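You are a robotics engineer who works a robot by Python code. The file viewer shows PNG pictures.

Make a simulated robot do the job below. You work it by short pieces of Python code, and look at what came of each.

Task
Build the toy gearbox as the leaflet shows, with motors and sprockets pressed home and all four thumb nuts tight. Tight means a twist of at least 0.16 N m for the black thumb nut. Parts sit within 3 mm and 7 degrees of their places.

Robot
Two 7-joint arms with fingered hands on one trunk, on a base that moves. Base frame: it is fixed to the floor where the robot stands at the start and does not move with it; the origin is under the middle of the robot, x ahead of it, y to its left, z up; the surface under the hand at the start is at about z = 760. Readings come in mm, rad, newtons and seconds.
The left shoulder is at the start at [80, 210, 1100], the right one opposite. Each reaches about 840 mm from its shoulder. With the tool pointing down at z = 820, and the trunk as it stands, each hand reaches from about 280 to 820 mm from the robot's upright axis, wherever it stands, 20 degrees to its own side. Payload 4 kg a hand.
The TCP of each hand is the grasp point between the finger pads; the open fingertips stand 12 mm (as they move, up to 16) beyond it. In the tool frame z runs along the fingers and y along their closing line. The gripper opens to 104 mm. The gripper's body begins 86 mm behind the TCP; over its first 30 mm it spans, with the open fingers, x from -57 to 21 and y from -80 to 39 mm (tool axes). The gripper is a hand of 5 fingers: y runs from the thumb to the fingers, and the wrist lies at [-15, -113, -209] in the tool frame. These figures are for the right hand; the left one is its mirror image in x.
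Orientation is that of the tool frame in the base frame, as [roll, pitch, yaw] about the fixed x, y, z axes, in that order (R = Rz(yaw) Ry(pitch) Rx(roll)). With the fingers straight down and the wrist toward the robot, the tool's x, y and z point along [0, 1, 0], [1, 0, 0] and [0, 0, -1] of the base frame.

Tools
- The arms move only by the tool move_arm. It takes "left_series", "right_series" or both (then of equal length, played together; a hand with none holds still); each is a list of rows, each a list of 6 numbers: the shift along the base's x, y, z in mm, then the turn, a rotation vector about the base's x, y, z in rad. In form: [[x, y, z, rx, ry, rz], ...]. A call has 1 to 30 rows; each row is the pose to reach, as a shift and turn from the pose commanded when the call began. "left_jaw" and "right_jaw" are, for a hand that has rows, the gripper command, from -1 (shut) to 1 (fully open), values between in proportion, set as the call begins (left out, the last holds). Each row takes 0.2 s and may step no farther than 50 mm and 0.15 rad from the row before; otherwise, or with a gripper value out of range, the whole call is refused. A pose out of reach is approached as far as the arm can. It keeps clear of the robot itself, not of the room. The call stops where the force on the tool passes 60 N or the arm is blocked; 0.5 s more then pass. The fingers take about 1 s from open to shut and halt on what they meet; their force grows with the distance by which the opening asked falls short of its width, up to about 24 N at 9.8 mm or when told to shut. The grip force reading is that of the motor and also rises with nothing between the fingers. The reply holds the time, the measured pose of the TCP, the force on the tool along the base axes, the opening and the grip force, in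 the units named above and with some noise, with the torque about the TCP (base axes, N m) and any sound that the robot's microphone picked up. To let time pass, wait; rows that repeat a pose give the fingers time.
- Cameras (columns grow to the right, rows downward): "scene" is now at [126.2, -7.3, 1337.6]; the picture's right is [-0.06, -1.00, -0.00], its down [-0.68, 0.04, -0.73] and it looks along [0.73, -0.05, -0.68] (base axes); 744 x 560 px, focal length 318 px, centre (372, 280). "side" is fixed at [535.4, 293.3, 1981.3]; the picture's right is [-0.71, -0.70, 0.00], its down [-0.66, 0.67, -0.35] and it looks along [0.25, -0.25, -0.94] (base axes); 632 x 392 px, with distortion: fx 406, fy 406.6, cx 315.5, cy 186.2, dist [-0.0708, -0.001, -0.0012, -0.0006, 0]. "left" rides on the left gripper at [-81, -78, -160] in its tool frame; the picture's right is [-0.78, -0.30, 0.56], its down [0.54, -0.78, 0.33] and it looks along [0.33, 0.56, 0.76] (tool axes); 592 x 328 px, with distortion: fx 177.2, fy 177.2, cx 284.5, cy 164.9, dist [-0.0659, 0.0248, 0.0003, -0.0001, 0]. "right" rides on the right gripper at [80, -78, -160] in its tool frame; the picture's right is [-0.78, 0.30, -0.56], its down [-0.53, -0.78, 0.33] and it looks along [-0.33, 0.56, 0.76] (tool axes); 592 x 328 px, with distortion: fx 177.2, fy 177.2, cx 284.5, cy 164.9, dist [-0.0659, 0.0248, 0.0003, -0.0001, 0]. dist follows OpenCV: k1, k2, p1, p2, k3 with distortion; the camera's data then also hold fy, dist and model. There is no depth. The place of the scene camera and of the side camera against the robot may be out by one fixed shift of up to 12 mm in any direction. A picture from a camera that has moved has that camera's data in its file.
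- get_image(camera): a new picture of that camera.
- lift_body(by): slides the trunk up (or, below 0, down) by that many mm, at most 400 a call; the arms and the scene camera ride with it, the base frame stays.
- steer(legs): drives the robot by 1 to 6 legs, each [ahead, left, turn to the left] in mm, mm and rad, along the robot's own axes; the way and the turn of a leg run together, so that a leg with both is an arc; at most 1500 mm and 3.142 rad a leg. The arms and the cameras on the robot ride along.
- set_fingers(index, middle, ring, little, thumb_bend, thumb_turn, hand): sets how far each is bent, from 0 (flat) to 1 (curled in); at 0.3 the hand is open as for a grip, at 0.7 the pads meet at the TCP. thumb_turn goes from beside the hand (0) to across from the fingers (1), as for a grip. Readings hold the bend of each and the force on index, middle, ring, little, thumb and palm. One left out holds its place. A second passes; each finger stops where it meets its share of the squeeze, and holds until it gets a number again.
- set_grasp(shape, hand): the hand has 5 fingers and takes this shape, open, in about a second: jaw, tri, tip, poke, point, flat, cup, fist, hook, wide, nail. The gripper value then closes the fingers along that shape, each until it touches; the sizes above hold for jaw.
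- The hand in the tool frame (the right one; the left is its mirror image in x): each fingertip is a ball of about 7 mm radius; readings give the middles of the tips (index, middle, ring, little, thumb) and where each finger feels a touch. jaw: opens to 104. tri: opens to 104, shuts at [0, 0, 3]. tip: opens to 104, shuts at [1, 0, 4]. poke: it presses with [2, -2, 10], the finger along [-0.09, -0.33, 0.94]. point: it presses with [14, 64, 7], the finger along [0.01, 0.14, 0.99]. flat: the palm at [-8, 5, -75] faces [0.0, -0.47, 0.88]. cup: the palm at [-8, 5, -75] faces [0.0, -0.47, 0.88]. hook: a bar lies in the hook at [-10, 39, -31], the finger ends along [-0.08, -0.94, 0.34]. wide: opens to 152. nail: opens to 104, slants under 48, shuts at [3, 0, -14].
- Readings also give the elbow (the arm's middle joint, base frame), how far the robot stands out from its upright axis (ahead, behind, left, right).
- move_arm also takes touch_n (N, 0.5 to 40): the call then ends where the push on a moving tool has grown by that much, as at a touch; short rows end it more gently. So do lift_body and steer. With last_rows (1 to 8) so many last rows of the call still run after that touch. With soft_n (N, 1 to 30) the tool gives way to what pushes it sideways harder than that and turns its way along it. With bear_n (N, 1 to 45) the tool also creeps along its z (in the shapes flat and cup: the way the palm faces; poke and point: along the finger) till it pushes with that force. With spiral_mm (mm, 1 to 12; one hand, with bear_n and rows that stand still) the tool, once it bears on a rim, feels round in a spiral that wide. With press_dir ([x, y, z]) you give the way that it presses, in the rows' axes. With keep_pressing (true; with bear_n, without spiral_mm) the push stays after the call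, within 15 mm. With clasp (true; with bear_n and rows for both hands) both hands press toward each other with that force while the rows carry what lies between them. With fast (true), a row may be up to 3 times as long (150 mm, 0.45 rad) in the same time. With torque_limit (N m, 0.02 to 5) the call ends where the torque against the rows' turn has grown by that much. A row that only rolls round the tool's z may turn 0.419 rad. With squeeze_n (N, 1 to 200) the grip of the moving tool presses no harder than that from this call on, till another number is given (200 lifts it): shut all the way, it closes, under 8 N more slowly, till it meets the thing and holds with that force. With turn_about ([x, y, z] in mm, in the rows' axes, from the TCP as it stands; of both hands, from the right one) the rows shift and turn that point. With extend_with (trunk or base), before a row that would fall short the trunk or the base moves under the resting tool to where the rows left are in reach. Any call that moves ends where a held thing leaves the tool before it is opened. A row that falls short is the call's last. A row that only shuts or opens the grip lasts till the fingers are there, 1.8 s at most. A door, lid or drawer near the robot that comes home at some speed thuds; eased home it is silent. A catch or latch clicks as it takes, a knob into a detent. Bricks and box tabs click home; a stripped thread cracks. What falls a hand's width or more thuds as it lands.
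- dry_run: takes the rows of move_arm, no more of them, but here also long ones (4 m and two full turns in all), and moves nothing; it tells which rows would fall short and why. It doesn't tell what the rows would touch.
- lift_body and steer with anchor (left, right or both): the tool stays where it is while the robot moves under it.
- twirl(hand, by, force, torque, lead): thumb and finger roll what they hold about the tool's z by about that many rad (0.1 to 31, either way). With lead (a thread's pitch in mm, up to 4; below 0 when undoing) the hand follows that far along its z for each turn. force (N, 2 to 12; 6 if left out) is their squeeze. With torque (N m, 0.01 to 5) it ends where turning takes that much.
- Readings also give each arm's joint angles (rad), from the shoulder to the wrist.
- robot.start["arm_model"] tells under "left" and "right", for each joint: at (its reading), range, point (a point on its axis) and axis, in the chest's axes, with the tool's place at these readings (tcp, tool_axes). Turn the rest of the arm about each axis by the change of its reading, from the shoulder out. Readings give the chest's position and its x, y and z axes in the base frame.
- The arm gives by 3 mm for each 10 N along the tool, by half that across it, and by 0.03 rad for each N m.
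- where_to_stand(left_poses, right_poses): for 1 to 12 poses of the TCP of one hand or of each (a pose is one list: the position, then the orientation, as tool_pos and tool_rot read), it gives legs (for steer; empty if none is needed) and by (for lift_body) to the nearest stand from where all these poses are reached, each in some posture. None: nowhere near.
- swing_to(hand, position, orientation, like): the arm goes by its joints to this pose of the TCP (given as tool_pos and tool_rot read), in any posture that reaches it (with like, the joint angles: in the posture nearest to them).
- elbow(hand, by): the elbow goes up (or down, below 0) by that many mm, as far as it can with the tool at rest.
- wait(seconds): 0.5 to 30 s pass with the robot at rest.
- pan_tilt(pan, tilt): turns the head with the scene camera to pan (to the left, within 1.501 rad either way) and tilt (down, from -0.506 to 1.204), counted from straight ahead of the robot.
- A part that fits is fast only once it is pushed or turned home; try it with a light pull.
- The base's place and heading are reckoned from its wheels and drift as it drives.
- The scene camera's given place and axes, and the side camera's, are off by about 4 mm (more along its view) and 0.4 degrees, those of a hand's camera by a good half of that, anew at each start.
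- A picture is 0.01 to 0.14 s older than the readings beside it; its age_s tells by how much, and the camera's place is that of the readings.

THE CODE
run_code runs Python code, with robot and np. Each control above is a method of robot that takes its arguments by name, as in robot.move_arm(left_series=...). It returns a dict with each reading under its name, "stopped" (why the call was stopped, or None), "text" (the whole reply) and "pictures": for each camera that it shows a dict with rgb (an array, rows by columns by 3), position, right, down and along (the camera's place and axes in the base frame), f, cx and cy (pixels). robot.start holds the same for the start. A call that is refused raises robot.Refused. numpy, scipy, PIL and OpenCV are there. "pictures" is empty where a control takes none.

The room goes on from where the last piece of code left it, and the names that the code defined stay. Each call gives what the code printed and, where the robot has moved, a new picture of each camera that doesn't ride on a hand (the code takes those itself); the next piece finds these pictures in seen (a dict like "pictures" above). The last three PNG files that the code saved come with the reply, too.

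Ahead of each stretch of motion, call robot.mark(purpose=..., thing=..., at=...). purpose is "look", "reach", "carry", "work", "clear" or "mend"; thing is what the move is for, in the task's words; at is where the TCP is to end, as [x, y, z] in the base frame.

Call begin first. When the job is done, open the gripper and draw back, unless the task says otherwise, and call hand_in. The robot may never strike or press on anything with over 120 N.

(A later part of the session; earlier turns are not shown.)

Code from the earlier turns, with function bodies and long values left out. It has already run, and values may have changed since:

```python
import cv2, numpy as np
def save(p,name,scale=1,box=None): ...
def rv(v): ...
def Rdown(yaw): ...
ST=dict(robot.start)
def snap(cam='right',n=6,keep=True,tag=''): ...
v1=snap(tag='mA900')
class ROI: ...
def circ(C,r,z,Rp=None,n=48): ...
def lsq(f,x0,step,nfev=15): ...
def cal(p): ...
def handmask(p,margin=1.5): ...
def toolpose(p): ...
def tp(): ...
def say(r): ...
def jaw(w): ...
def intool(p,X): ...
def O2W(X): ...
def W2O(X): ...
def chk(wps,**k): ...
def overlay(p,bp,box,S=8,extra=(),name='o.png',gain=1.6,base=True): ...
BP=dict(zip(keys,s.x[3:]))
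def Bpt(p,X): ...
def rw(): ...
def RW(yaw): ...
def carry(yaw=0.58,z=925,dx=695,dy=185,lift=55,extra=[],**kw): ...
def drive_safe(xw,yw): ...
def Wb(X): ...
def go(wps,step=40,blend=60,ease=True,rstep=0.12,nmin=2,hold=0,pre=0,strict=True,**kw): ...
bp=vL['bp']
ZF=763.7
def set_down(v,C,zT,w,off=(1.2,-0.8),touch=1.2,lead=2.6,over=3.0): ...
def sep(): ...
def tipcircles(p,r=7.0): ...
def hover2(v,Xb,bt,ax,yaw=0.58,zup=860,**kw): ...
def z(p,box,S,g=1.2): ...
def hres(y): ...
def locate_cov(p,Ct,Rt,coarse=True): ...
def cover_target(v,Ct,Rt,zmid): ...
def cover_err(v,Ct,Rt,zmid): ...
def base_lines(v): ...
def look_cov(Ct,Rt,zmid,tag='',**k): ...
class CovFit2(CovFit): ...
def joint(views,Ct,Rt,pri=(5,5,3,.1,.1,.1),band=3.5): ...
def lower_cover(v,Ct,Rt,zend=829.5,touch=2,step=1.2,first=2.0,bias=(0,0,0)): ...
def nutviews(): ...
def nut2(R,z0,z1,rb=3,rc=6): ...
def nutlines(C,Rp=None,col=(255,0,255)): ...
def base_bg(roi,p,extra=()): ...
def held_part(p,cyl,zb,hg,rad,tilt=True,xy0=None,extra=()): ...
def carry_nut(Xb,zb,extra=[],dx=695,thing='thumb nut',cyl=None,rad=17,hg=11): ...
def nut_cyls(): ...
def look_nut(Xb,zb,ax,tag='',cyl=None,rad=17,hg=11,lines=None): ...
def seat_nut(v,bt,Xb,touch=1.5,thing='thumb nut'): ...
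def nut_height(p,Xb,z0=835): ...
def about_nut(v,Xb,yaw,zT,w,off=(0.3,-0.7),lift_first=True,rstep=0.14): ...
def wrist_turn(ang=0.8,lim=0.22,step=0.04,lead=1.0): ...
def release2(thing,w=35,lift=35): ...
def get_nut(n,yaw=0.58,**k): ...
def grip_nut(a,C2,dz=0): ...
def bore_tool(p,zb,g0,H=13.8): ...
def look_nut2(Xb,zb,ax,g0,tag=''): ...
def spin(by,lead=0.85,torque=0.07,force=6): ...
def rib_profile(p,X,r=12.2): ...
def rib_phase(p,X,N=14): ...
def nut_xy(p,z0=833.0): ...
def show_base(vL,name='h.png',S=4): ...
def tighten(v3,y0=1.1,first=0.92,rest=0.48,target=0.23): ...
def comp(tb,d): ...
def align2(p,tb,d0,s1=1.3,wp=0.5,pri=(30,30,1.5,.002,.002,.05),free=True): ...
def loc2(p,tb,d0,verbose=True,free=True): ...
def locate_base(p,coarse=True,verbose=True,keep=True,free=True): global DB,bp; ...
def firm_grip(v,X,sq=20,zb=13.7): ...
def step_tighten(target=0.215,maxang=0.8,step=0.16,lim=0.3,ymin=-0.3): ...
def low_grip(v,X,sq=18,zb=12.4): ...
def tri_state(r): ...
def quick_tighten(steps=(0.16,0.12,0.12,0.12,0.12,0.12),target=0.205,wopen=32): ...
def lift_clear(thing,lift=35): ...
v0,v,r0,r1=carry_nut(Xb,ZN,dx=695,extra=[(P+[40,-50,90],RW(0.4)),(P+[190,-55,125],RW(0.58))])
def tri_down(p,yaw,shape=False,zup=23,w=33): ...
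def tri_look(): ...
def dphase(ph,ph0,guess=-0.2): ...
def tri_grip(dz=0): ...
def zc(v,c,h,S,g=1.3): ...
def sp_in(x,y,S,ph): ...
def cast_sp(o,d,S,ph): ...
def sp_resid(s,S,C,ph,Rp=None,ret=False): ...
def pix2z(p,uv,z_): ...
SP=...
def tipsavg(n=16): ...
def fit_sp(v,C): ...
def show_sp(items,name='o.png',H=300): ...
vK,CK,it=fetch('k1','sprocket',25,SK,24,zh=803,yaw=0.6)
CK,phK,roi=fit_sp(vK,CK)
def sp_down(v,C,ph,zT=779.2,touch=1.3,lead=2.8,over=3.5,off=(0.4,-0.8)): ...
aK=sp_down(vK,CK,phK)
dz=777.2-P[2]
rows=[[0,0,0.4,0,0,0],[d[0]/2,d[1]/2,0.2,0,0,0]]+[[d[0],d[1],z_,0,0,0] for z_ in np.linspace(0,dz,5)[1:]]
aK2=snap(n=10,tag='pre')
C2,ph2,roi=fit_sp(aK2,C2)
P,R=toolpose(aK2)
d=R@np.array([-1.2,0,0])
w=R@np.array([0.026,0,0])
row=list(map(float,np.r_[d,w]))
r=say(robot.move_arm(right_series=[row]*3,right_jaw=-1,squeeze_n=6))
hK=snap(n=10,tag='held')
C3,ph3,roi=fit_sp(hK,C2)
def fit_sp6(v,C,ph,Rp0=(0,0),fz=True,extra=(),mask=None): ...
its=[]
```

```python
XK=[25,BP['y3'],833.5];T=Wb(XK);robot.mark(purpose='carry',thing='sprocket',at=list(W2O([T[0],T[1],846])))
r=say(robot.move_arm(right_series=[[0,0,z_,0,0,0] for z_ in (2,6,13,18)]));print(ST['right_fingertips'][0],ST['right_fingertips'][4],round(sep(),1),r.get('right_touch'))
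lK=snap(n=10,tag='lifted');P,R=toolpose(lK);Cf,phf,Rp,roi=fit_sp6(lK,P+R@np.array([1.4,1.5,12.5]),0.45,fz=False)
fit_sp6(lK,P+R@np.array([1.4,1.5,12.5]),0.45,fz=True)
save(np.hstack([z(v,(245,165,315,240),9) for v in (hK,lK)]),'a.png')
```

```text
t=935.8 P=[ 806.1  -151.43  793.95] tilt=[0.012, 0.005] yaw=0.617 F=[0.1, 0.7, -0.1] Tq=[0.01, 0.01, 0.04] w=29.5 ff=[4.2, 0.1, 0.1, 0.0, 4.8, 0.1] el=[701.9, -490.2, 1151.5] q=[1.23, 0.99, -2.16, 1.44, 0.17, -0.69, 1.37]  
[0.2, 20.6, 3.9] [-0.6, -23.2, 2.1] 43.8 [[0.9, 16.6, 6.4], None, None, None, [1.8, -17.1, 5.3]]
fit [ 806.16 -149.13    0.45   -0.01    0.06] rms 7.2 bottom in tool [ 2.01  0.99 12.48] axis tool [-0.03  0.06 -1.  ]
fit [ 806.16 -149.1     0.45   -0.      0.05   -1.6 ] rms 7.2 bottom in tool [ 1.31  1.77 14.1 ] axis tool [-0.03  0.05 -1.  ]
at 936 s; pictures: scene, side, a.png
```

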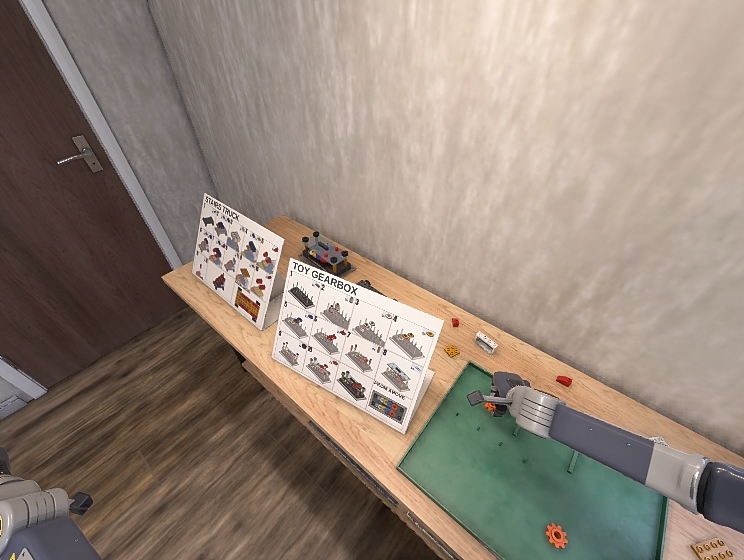

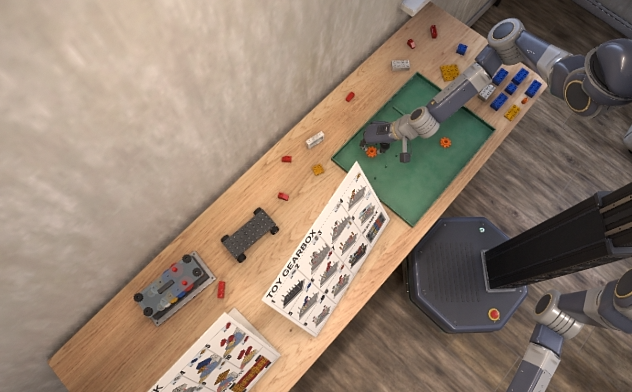

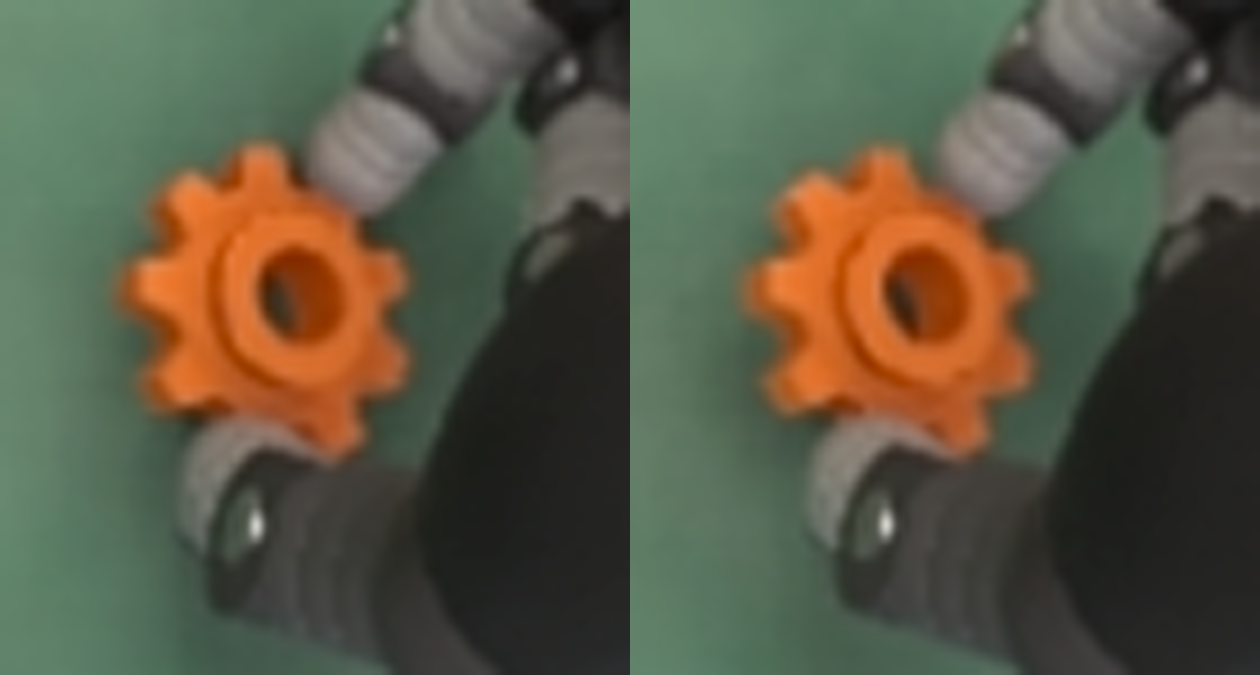

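```python
r=say(robot.wait(seconds=2));print(ST['right_fingertips'][0],ST['right_fingertips'][4],round(sep(),1),r.get('right_touch'))
lK2=snap(n=10,tag='lifted');P,R=toolpose(lK2);Cf,phf,Rp,roi=fit_sp6(lK2,P+R@np.array([1.4,1.5,12.5]),0.45,fz=False)
save(np.hstack([z(v,(245,165,315,240),9) for v in (lK,lK2)]),'a.png')
```

```text
t=937.8 P=[ 806.25 -151.4   793.77] tilt=[0.012, 0.005] yaw=0.617 F=[0.6, -0.2, -1.0] Tq=[-0.01, -0.02, 0.01] w=29.5 ff=[4.0, 0.0, 0.0, 0.0, 4.7, 0.0] el=[696.4, -492.8, 1150.8] q=[1.23, 0.99, -2.16, 1.44, 0.17, -0.69, 1.37]  
[0.2, 20.6, 3.9] [-0.6, -23.2, 2.1] 43.8 [[1.5, 16.4, 5.8], None, None, None, [0.8, -17.3, 5.7]]
fit [ 806.25 -149.11    0.45   -0.      0.06] rms 7.1 bottom in tool [ 2.06  0.93 12.48] axis tool [-0.04  0.07 -1.  ]
at 938 s; pictures: scene, side, a.png
```

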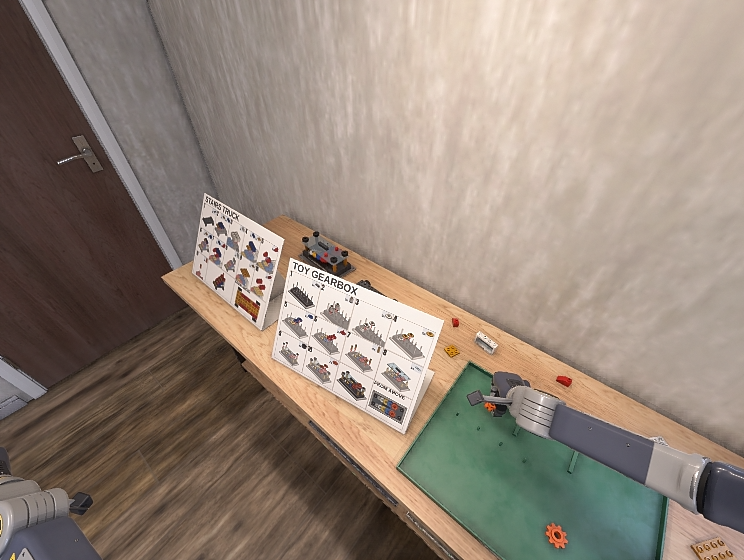

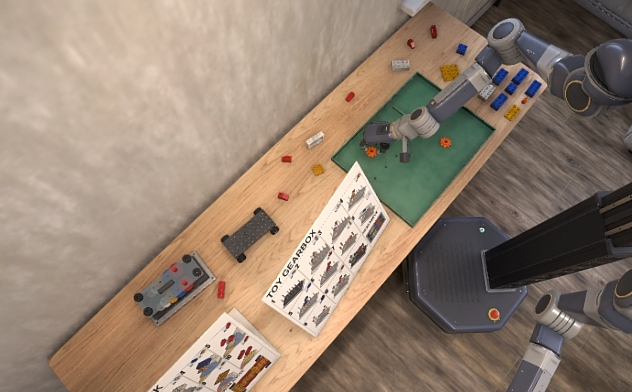

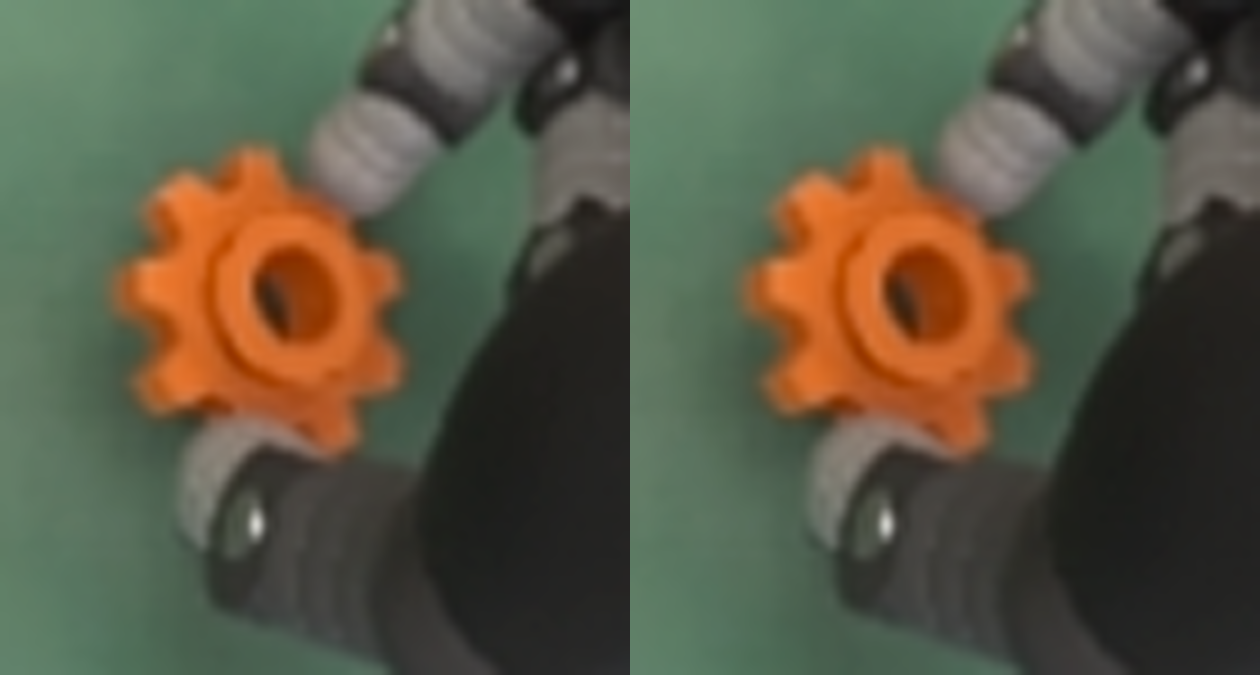

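```python
def held_sp(v,bt0,ph,extra=()):
    P,R=toolpose(v);Cf,phf,Rp,roi=fit_sp6(v,P+R@np.array(bt0),ph,fz=False,extra=extra);return intool(v,Cf),R.T@Rp[:,2],phf,(roi,Cf,phf,Rp)
def ph_now(ph_rel): R=tp()[1];return np.arctan2(R[1,1],R[0,1])+ph_rel
phrel=0.45-0.617
carry(z=915,pre=1,dx=695,lift=40);print(ST['right_fingertips'][0],ST['right_fingertips'][4],ST.get('right_touch'));assert min(ST['right_finger forces'][0],ST['right_finger forces'][4])>1
v0=snap(n=12,tag='sprocket carried');r0=held_sp(v0,[2,1,12.8],ph_now(phrel))
assert np.linalg.norm(r0[0][:2]-[2,0.9])<1.2
T=Wb(XK);drive_safe(245,T[1]-180);print(ST['right_fingertips'][0],ST['right_fingertips'][4],ST.get('right_touch'))
v1=snap(n=12,tag='base sprocket');locate_base(v1);r1=held_sp(v1,r0[0],ph_now(phrel),extra=nut_cyls());show_sp([r0[3],r1[3]])
save(cv2.resize(v1['rgb'],None,fx=2.4,fy=2.4,interpolation=cv2.INTER_CUBIC),'a.png')
```

```text
minclear 59 cam row 5/8; end q [ 0.87  1.37 -1.99  1.11  1.04 -0.59  0.85] elbow [ 760.76 -402.15 1258.32]
t=939.3 P=[ 830.12 -137.36  862.64] tilt=[0.008, 0.01] yaw=0.613 F=[-0.7, 0.0, -0.7] Tq=[0.02, -0.03, -0.01] w=14.6 ff=[0.0, 0.0, 0.1, 0.0, 0.0, 0.0] el=[728.5, -487.4, 1201.5] q=[1.18, 1.18, -2.08, 1.55, 0.41, -0.76, 1.3] STOP:stopped in row 6 (right hand): the held thing left the tool; the commanded pose is now the measured one stopped in row 6 (right hand): the held thing left the tool; the commanded pose is now the measured one
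Traceback (most recent call last):
  File "code220", line 5, in <module>
    carry(z=915,pre=1,dx=695,lift=40);print(ST['right_fingertips'][0],ST['right_fingertips'][4],ST.get('right_touch'));assert min(ST['right_finger forces'][0],ST['right_finger forces'][4])>1
    ~~~~~^^^^^^^^^^^^^^^^^^^^^^^^^^^^
  File "code35", line 13, in carry
    return say(go(wps,blend=40,**kw))
               ~~^^^^^^^^^^^^^^^^^^^
  File "code52", line 8, in go
    if r['stopped'] and strict and 'touch_n' not in kw: say(r);raise RuntimeError(r['stopped'])
                                                               ^^^^^^^^^^^^^^^^^^^^^^^^^^^^^^^^
RuntimeError: stopped in row 6 (right hand): the held thing left the tool; the commanded pose is now the measured one
at 940 s; pictures: scene, side
```

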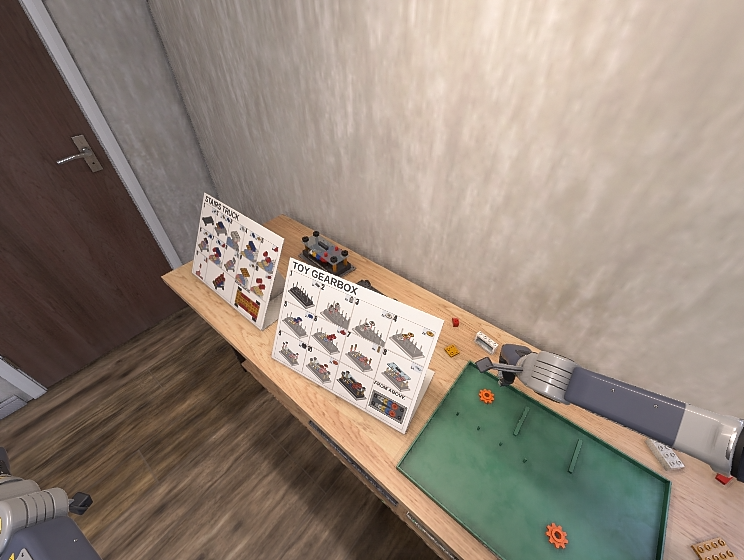

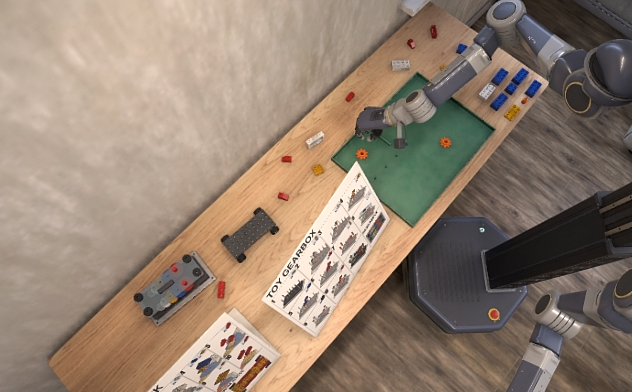

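```python
print(ST.get('text','')[:600])
vD=snap(n=14,tag='dropped');save(cv2.resize(vD['rgb'],None,fx=2.4,fy=2.4,interpolation=cv2.INTER_CUBIC),'b.png')
rgb=vD['rgb'].astype(float);m=(rgb[...,0]>110)&(rgb[...,1]>0.33*rgb[...,0])&(rgb[...,1]<0.62*rgb[...,0])&(rgb[...,2]<0.33*rgb[...,0])
n,lab,st,ce=cv2.connectedComponentsWithStats(m.astype(np.uint8));big=[(int(st[j,4]),tuple(np.round(ce[j]).astype(int))) for j in range(1,n) if st[j,4]>60];print(big)
uv=max(big)[1];CD=pix2z(vD,uv,ZF+5);CD[2]=ZF;CD,phD,roi=fit_sp(vD,CD);show_sp([(roi,CD,phD,None)],H=400);print(O2W(CD))
```

```text
time: 939.3
left_tool_pos: [-61.1, 372.6, 948.2]
left_tool_rot: [2.689, -1.176, -3.114]
left_force: [0.4, -1.4, -0.2]
left_wrist_torque: [-0.03, -0.02, -0.03]
left_gripper_width: 103.7
left_grip_force: 0.0
left_shape: jaw
left_bend: [0.3, 0.3, 0.3, 0.3, 0.3, 0.97]
left_finger forces: [0.0, 0.0, 0.1, 0.1, 0.1, 0.0]
left_fingertips: [[-6.4, 57.7, 3.0], [11.0, 58.9, 3.8], [27.8, 59.2, -1.1], [42.9, 57.1, -18.7], [0.1, -59.0, 2.1]]
left_joint angles: [0.923, 0.094, 0.031, 1.442, -0.969, -0.251, -0.225]
left_elbow: [144.5, -109.2, 1002.8]
right_tool_pos: [829.1, -136.6, 864.1]
right_tool_rot: [3.12
[(64, (np.int64(193), np.int64(45))), (405, (np.int64(238), np.int64(207)))]
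sprocket [ 822.48 -123.88    0.1 ] 6.1
[ 817.53 -200.32  763.7 ]
at 940 s; pictures: b.png, o.png
```

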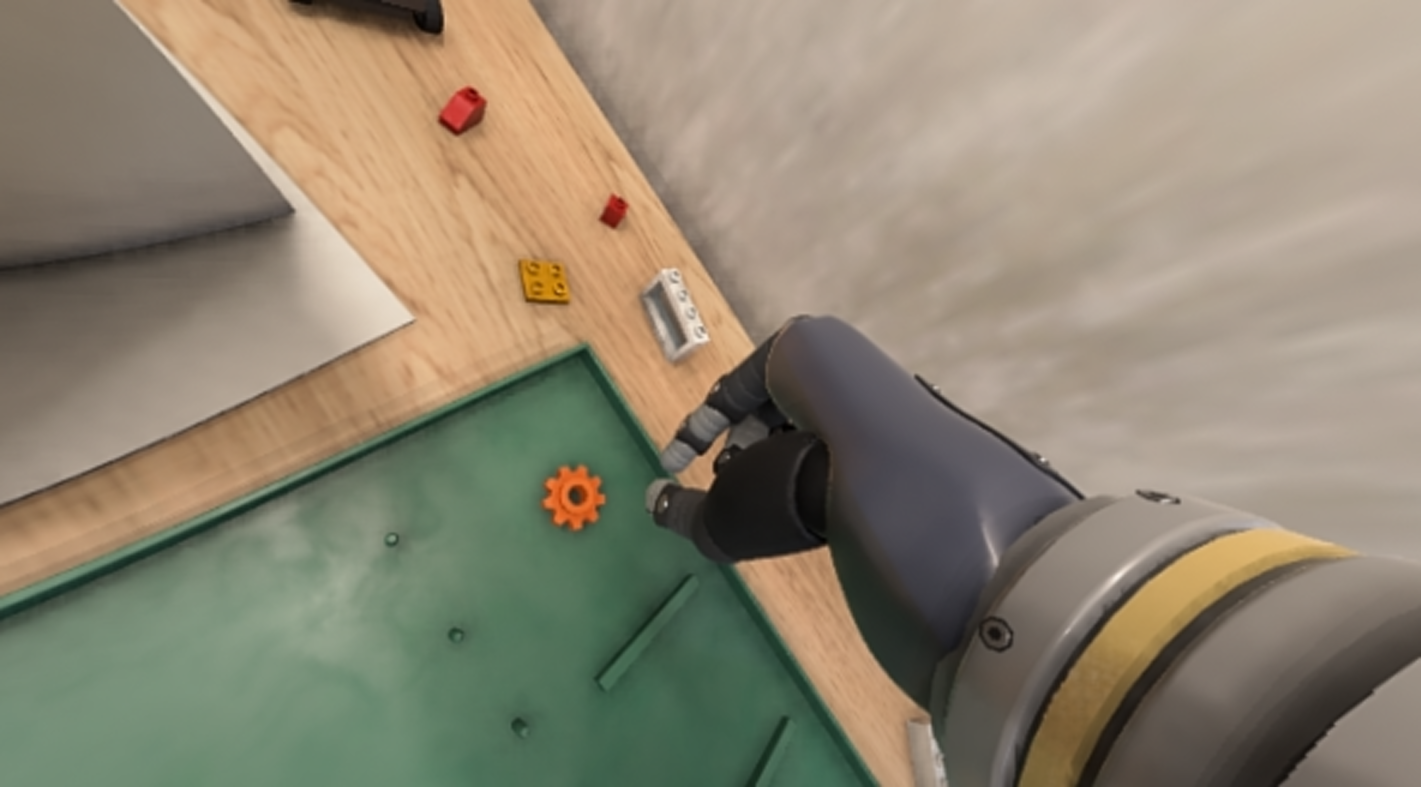

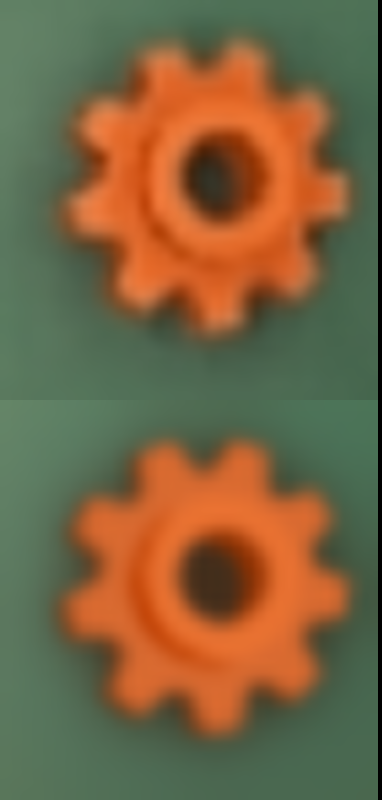

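```python
robot.mark(purpose='mend',thing='sprocket',at=[float(CD[0]),float(CD[1]),782.])
P,R=tp();Rg=Rdown(0.62);G=np.r_[CD[:2]-(Rg@np.r_[0.8,-0.3,0])[:2],800]
wps=[(G+[0,0,25],Rg),(G,Rg)];s=chk(wps,step=30,blend=15);print(s);assert float(s.split()[1])>22
say(go(wps,step=30,blend=15,right_jaw=jaw(20.5)));print(ST['right_fingertips'][0],ST['right_fingertips'][4],round(sep(),1))
vK=snap(n=12,tag='k1 hover');CK,phK,roi=fit_sp(vK,CD);print(intool(vK,CK))
P,R=toolpose(vK)
aK=set_down(vK,CK,782.0,None,off=(0.8,-0.3),touch=1.3,lead=2.6,over=4.0);print(ST.get('right_touch'))
C2,ph2,roi=fit_sp(aK,CK);print('in tool',intool(aK,C2))
overlay(aK,bp,(235,150,335,250),9,extra=tipcircles(aK)+[(circ(C2,17,7),(0,255,0))],name='a.png',gain=1.3,base=False);
```

```text
minclear 62 cam row 4/5; end q [ 1.09  1.03 -2.1   1.33  0.31 -0.67  1.33] elbow [ 716.82 -459.96 1162.92]
t=941.8 P=[ 824.95 -127.57  802.64] tilt=[0.006, -0.004] yaw=0.622 F=[-0.2, -0.2, -0.5] Tq=[-0.01, 0.01, -0.02] w=20.2 ff=[0.1, 0.0, 0.1, 0.0, 0.1, 0.0] el=[715.1, -466.5, 1161.2] q=[1.12, 1.02, -2.09, 1.37, 0.29, -0.69, 1.31]  
[-0.5, 16.7, 4.7] [1.4, -18.3, 2.8] 35.0
sprocket [ 826.09 -125.88    0.09] 6.0
[ 0.98  1.82 38.95]
t=944.0 P=[ 824.65 -126.56  782.56] tilt=[0.007, -0.004] yaw=0.622 F=[-0.3, 0.1, 0.9] Tq=[-0.01, -0.02, 0.05] w=20.8 ff=[0.0, 0.0, 0.0, 0.0, 0.3, 0.0] el=[707.9, -461.1, 1149.7] q=[1.09, 0.98, -2.09, 1.28, 0.26, -0.64, 1.33] STOP:stopped in row 8 (right hand): the force on the tool changed by as much as was asked; the commanded pose now lies on the row's line, as far along as the tool got stopped in row 8 (right hand): the force on the tool changed by as much as was asked; the commanded pose now lies on the row's line, as far along as the tool got
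[-0.5, 16.7, 4.7] [1.4, -18.3, 2.8]
[[1.5, 16.4, 5.8], None, None, None, [0.8, -17.3, 5.7]]
sprocket [ 824.7  -126.05    0.09] 6.3
in tool [ 0.52  0.28 18.83]
at 944 s; pictures: scene, side, a.png
```

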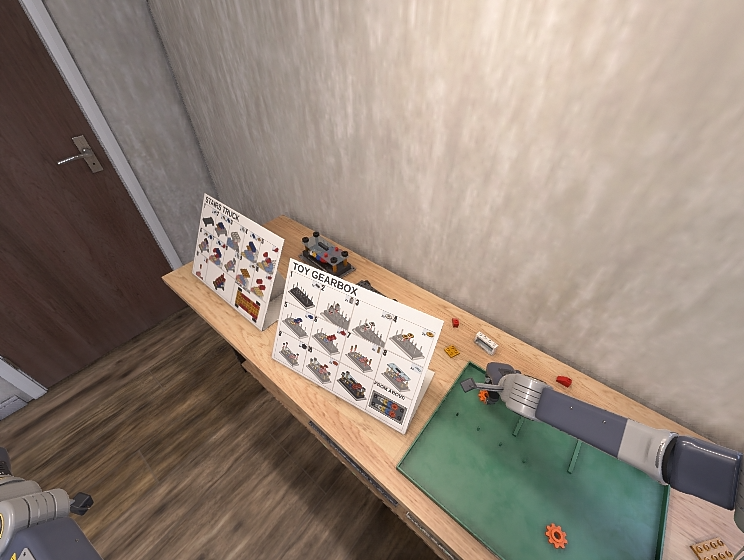

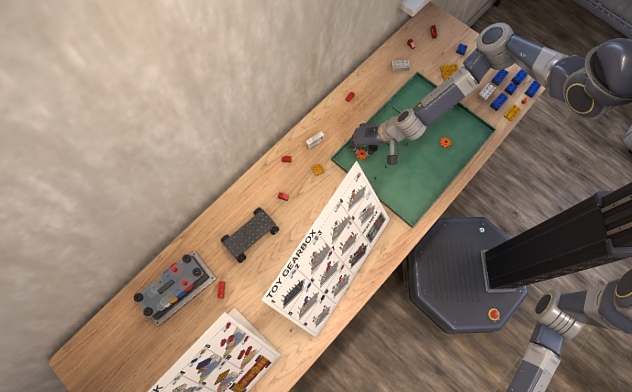

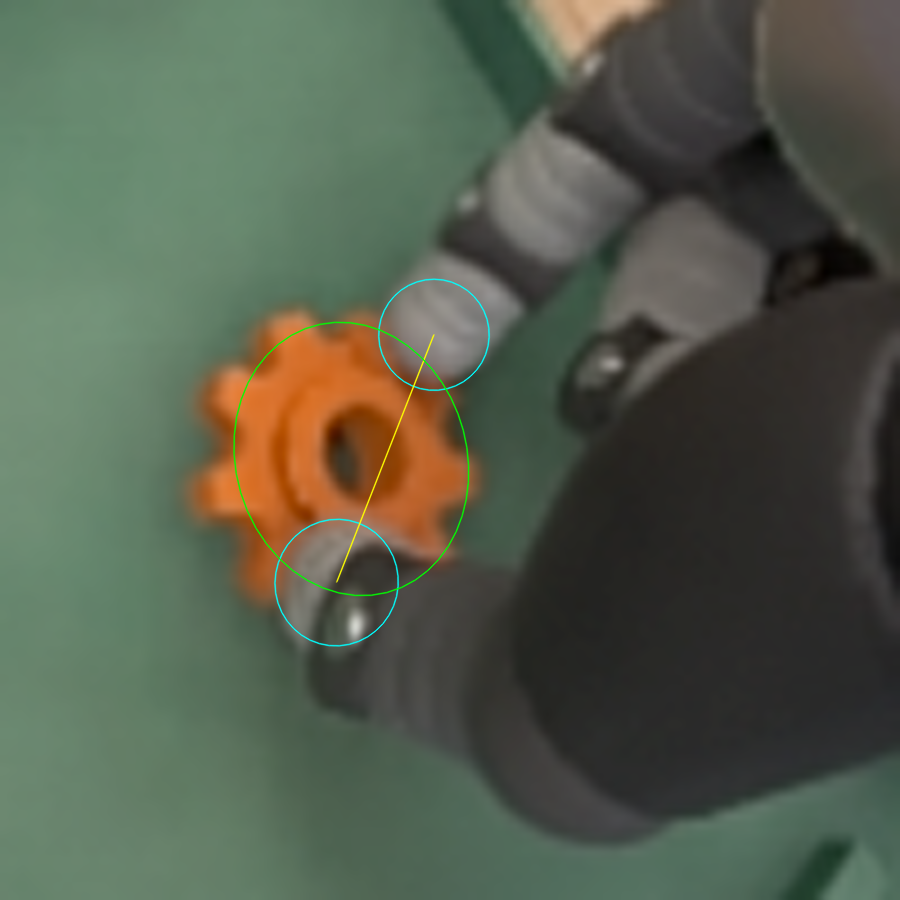

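```python
r=say(robot.move_arm(right_series=[[0,0,-0.8,0,0,0]]*3,right_jaw=-1,squeeze_n=9));print(ST['right_fingertips'][0],ST['right_fingertips'][4],round(sep(),1),r.get('right_touch'))
hK=snap(n=10,tag='held');C3,ph3,roi=fit_sp(hK,C2);print('in tool',intool(hK,C3),toolpose(hK)[0]);fit_sp6(hK,C3,ph3,fz=False)
overlay(hK,bp,(235,150,335,250),9,extra=tipcircles(hK)+[(circ(C3,17,8.5),(0,255,0))],name='a.png',gain=1.3,base=False);
```

```text
t=945.1 P=[ 824.77 -125.95  782.57] tilt=[0.009, -0.004] yaw=0.622 F=[-0.3, -0.4, 3.0] Tq=[-0.03, 0.0, 0.01] w=13.7 ff=[7.2, 0.0, 0.1, 0.0, 7.5, 0.0] el=[711.2, -456.9, 1150.8] q=[1.09, 0.98, -2.09, 1.28, 0.25, -0.64, 1.33]  
[1.0, 13.9, 3.5] [-0.5, -15.7, 2.1] 29.6 [[0.5, 14.9, 11.3], None, None, None, [-1.5, -14.5, 9.3]]
sprocket [ 824.97 -125.54    0.12] 6.3
in tool [ 0.37  0.29 18.85] [ 824.78 -125.95  782.55]
fit [ 824.85 -125.56    0.12    0.      0.04] rms 5.1 bottom in tool [ 0.55  0.03 18.84] axis tool [-0.03  0.04 -1.  ]
at 945 s; pictures: scene, side, a.png
```

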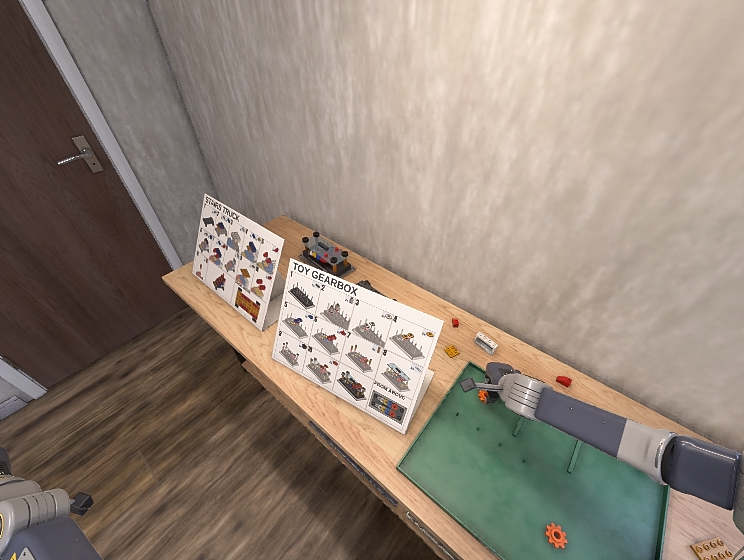

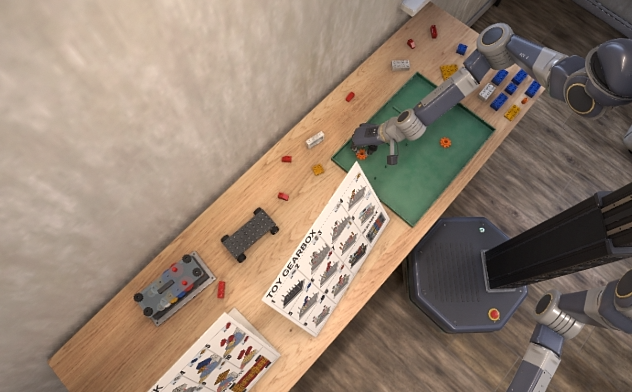

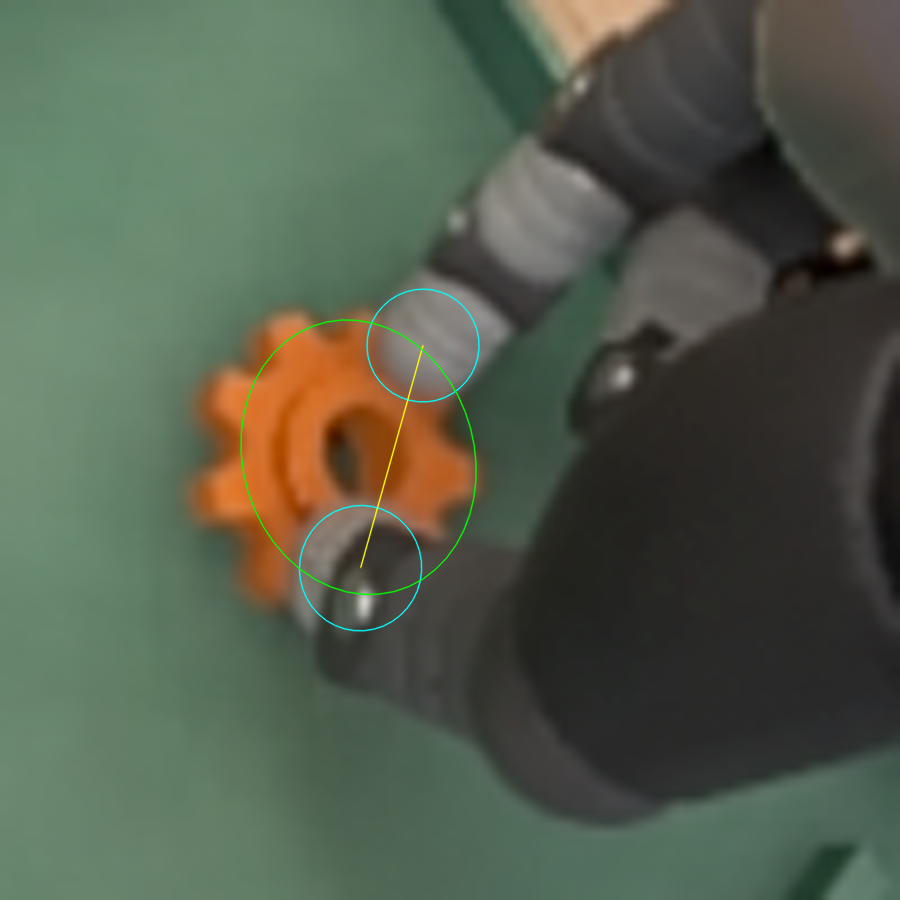

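```python
T=Wb(XK);robot.mark(purpose='carry',thing='sprocket',at=list(W2O([T[0],T[1],852])))
r=say(robot.move_arm(right_series=[[0,0,z_,0,0,0] for z_ in (2,7,17,32,42)]));print(ST['right_fingertips'][0],ST['right_fingertips'][4],round(sep(),1),r.get('right_touch'))
lK=snap(n=10,tag='lifted');P,R=toolpose(lK);Cf,phf,Rp,roi=fit_sp6(lK,P+R@np.array([0.5,0,18.8]),0.12,fz=False)
save(np.hstack([z(v,(245,165,315,240),9) for v in (hK,lK)]),'a.png')
```

```text
t=946.5 P=[ 825.05 -126.14  824.62] tilt=[0.007, -0.004] yaw=0.623 F=[0.2, -0.2, -1.0] Tq=[0.0, 0.0, 0.01] w=13.0 ff=[8.8, 0.0, 0.1, 0.0, 8.9, 0.1] el=[719.9, -472.0, 1171.0] q=[1.13, 1.06, -2.07, 1.42, 0.34, -0.73, 1.29]  
[-0.3, 15.5, 3.6] [-0.5, -15.7, 2.1] 31.2 [[0.7, 15.7, 12.2], None, None, None, [-2.2, -15.1, 9.1]]
fit [ 825.03 -125.69    0.13   -0.02    0.02] rms 5.8 bottom in tool [ 0.49  0.04 18.8 ] axis tool [-0.    0.04 -1.  ]
at 947 s; pictures: scene, side, a.png
```

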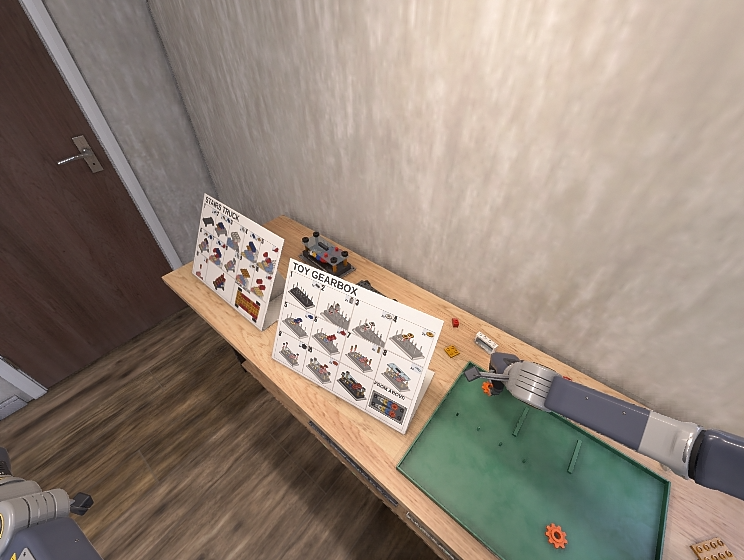

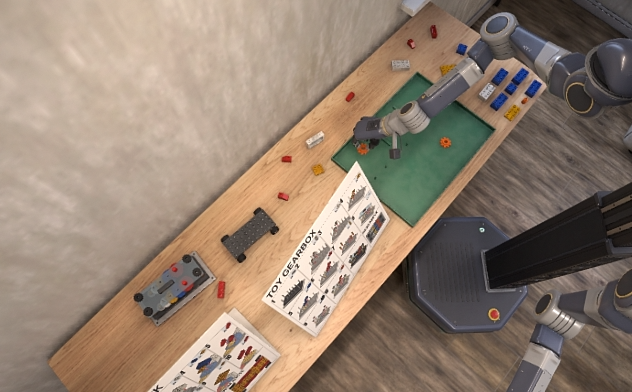

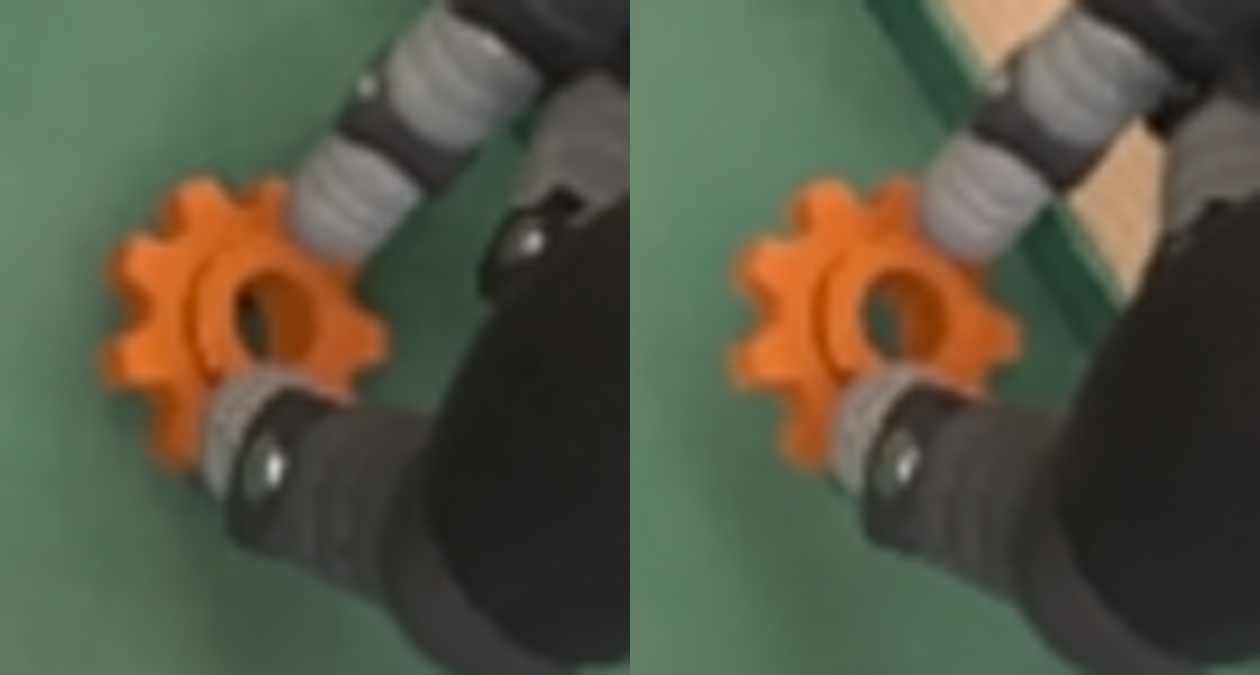

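```python
phrel=0.125-0.622
P,R=tp();E=W2O(np.r_[rw()[:2]+[695,185],915]);wps=[(np.r_[P[:2]+0.2*(E-P)[:2],880],None),(E,RW(0.58))]
s=chk(wps,blend=40,step=30);print(s);assert float(s.split()[1])>25
r=say(go(wps,blend=40,step=30,pre=1));print(ST['right_fingertips'][0],ST['right_fingertips'][4],r.get('right_touch'));assert min(ST['right_finger forces'][0],ST['right_finger forces'][4])>4
v0=snap(n=12,tag='sprocket carried');r0=held_sp(v0,[0.5,0,18.8],ph_now(phrel))
assert np.linalg.norm(r0[0][:2]-[0.5,0])<1.0
T=Wb(XK);r=drive_safe(245,T[1]-180);print(ST['right_fingertips'][0],ST['right_fingertips'][4],r.get('right_touch'))
v1=snap(n=12,tag='base sprocket');locate_base(v1);r1=held_sp(v1,r0[0],ph_now(phrel),extra=nut_cyls());show_sp([r0[3],r1[3]])
save(cv2.resize(v1['rgb'],None,fx=2.4,fy=2.4,interpolation=cv2.INTER_CUBIC),'a.png')
```

```text
minclear 53 cam row 4/8; end q [ 0.88  1.34 -1.95  1.1   1.01 -0.61  0.84] elbow [ 759.72 -405.5  1251.04]
t=949.2 P=[931.5  -68.14 913.88] tilt=[-0.0, 0.001] yaw=0.660 F=[-0.3, 0.7, -0.7] Tq=[0.0, -0.02, -0.02] w=13.0 ff=[8.4, 0.0, 0.0, 0.0, 8.8, 0.0] el=[761.5, -409.2, 1251.5] q=[0.88, 1.35, -1.96, 1.12, 0.99, -0.61, 0.86]  
[0.0, 14.3, 4.0] [-0.5, -15.7, 2.1] [[1.6, 16.2, 11.9], None, None, None, [-2.0, -16.0, 10.4]]
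fit [930.87 -67.75   0.18  -0.07  -0.01] rms 12.0 bottom in tool [ 0.39 -0.45 18.79] axis tool [ 0.06  0.04 -1.  ]
drive clearance (np.float64(49.065975544454545), 'cam')
leg [445.94 437.95   0.  ] world [241.67 284.56] 0.793 None
t=953.2 P=[884.06 557.04 912.73] tilt=[0.001, 0.001] yaw=0.664 F=[0.1, -0.4, -0.3] Tq=[0.0, -0.01, 0.01] w=13.0 ff=[8.3, 0.0, 0.1, 0.0, 8.8, 0.0] el=[715.9, 213.7, 1251.0] q=[0.88, 1.34, -1.96, 1.12, 0.99, -0.61, 0.87]  
[0.0, 14.3, 4.0] [-0.5, -15.7, 2.1] [[1.8, 15.3, 12.0], None, None, None, [-2.4, -14.9, 10.3]]
base sprocket | gearbox on table [-9.269, -7.291, -0.107] dz 0.09 tilt [ 2.43 -2.41] corr 0.928 0.977 4050
fit [883.4  557.17   0.2    0.01   0.02] rms 6.2 bottom in tool [ 0.57 -0.49 18.79] axis tool [-0.02  0.01 -1.  ]
at 953 s; pictures: scene, side, o.png, a.png
```

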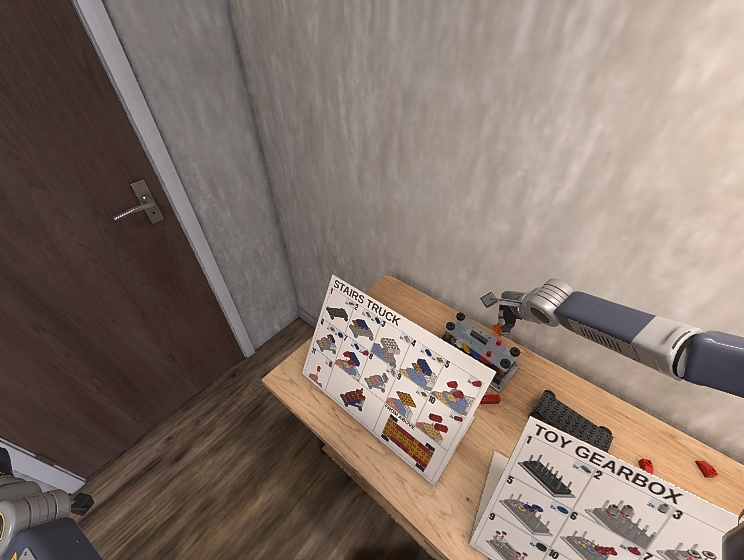

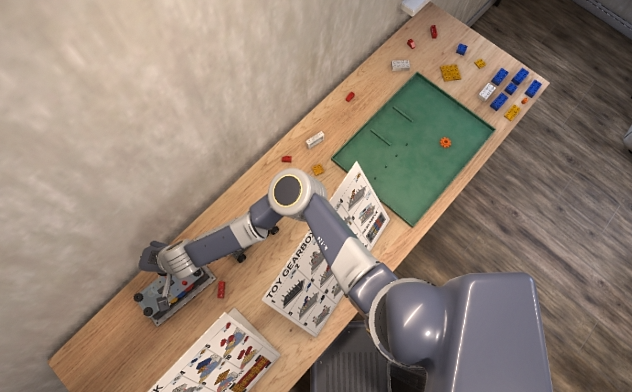

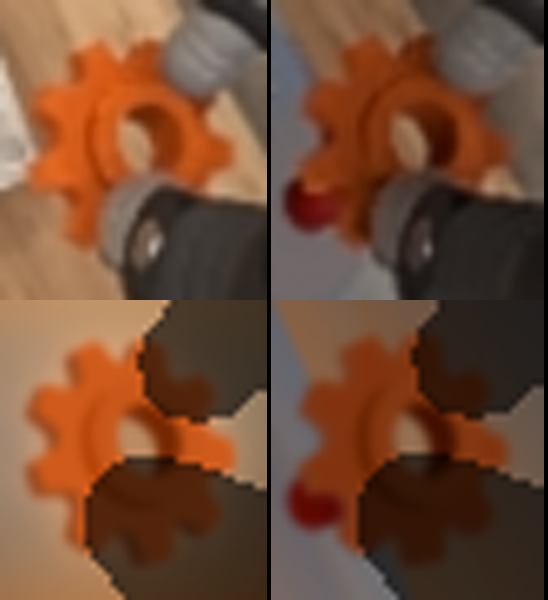

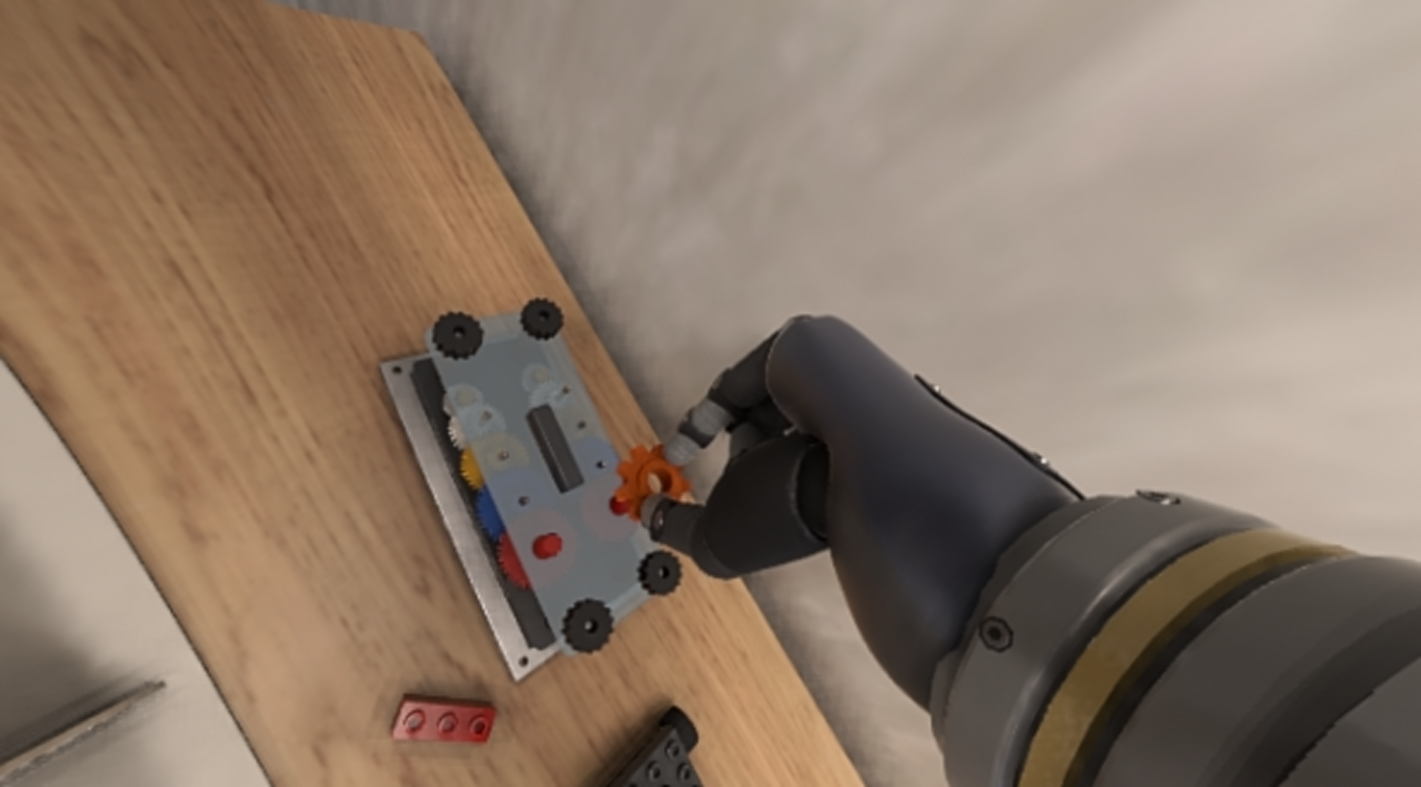

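```python
def shaftlines(v,sxs=(1,-1)):
    out=[]
    for sx in sxs:
        C=Bpt(v,[25*sx,BP['y3'],0]);out+=[(circ(np.r_[C[:2],0],6.1,Bpt(v,[25*sx,BP['y3'],845.5])[2]),(0,255,0)),(circ(np.r_[C[:2],0],6.1,Bpt(v,[25*sx,BP['y3'],833])[2]),(0,255,255))]
    return out
im1=overlay(v1,bp,(210,180,300,245),8,extra=shaftlines(v1),name=None,base=False)
bt=np.array([0.5,-0.35,18.8]);ax=np.array([0,-0.005,-1.])
hover2(v1,[25,BP['y3'],850.5],bt,ax,yaw=0.55,zup=866)
v2=snap(n=14,tag='sprocket hover');locate_base(v2);r2=held_sp(v2,bt,ph_now(phrel),extra=nut_cyls())
P,R=toolpose(v2);print('err',Bpt(v2,[25,BP['y3'],845.5])-(P+R@bt))
im2=overlay(v2,bp,(210,175,300,240),8,extra=shaftlines(v2)+[(circ(P+R@bt,6.2,0),(255,0,255))],name=None,base=False)
save(np.vstack([np.hstack([im1,im2]),np.hstack([z(v1,(210,180,300,245),8,1.6),z(v2,(210,175,300,240),8,1.6)])]),'a.png')
```

```text
minclear 85 wr row 3/4; end q [ 0.83  1.25 -1.98  0.95  1.01 -0.52  0.81] elbow [ 706.02  231.51 1225.06]
t=954.9 P=[894.31 550.25 869.75] tilt=[-0.006, -0.001] yaw=0.642 F=[-0.3, 0.1, -1.0] Tq=[0.0, 0.02, 0.0] w=13.0 ff=[8.4, 0.0, 0.0, 0.0, 8.7, 0.0] el=[704.7, 225.3, 1221.5] q=[0.85, 1.25, -1.96, 0.97, 0.98, -0.54, 0.82]  
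{'up': 143, 'fore': 100, 'wr': 83, 'hand': 103, 'cam': 87}
sprocket hover | gearbox on table [-9.105, -7.2, -0.107] dz 0.14 tilt [1.56 0.01] corr 0.947 0.96 4050
fit [893.85 550.48   0.17   0.    -0.01] rms 7.0 bottom in tool [ 0.4 -0.1 18.8] axis tool [ 0.01 -0.01 -1.  ]
err [-0.3   0.55 -5.38]
at 955 s; pictures: scene, side, a.png
```

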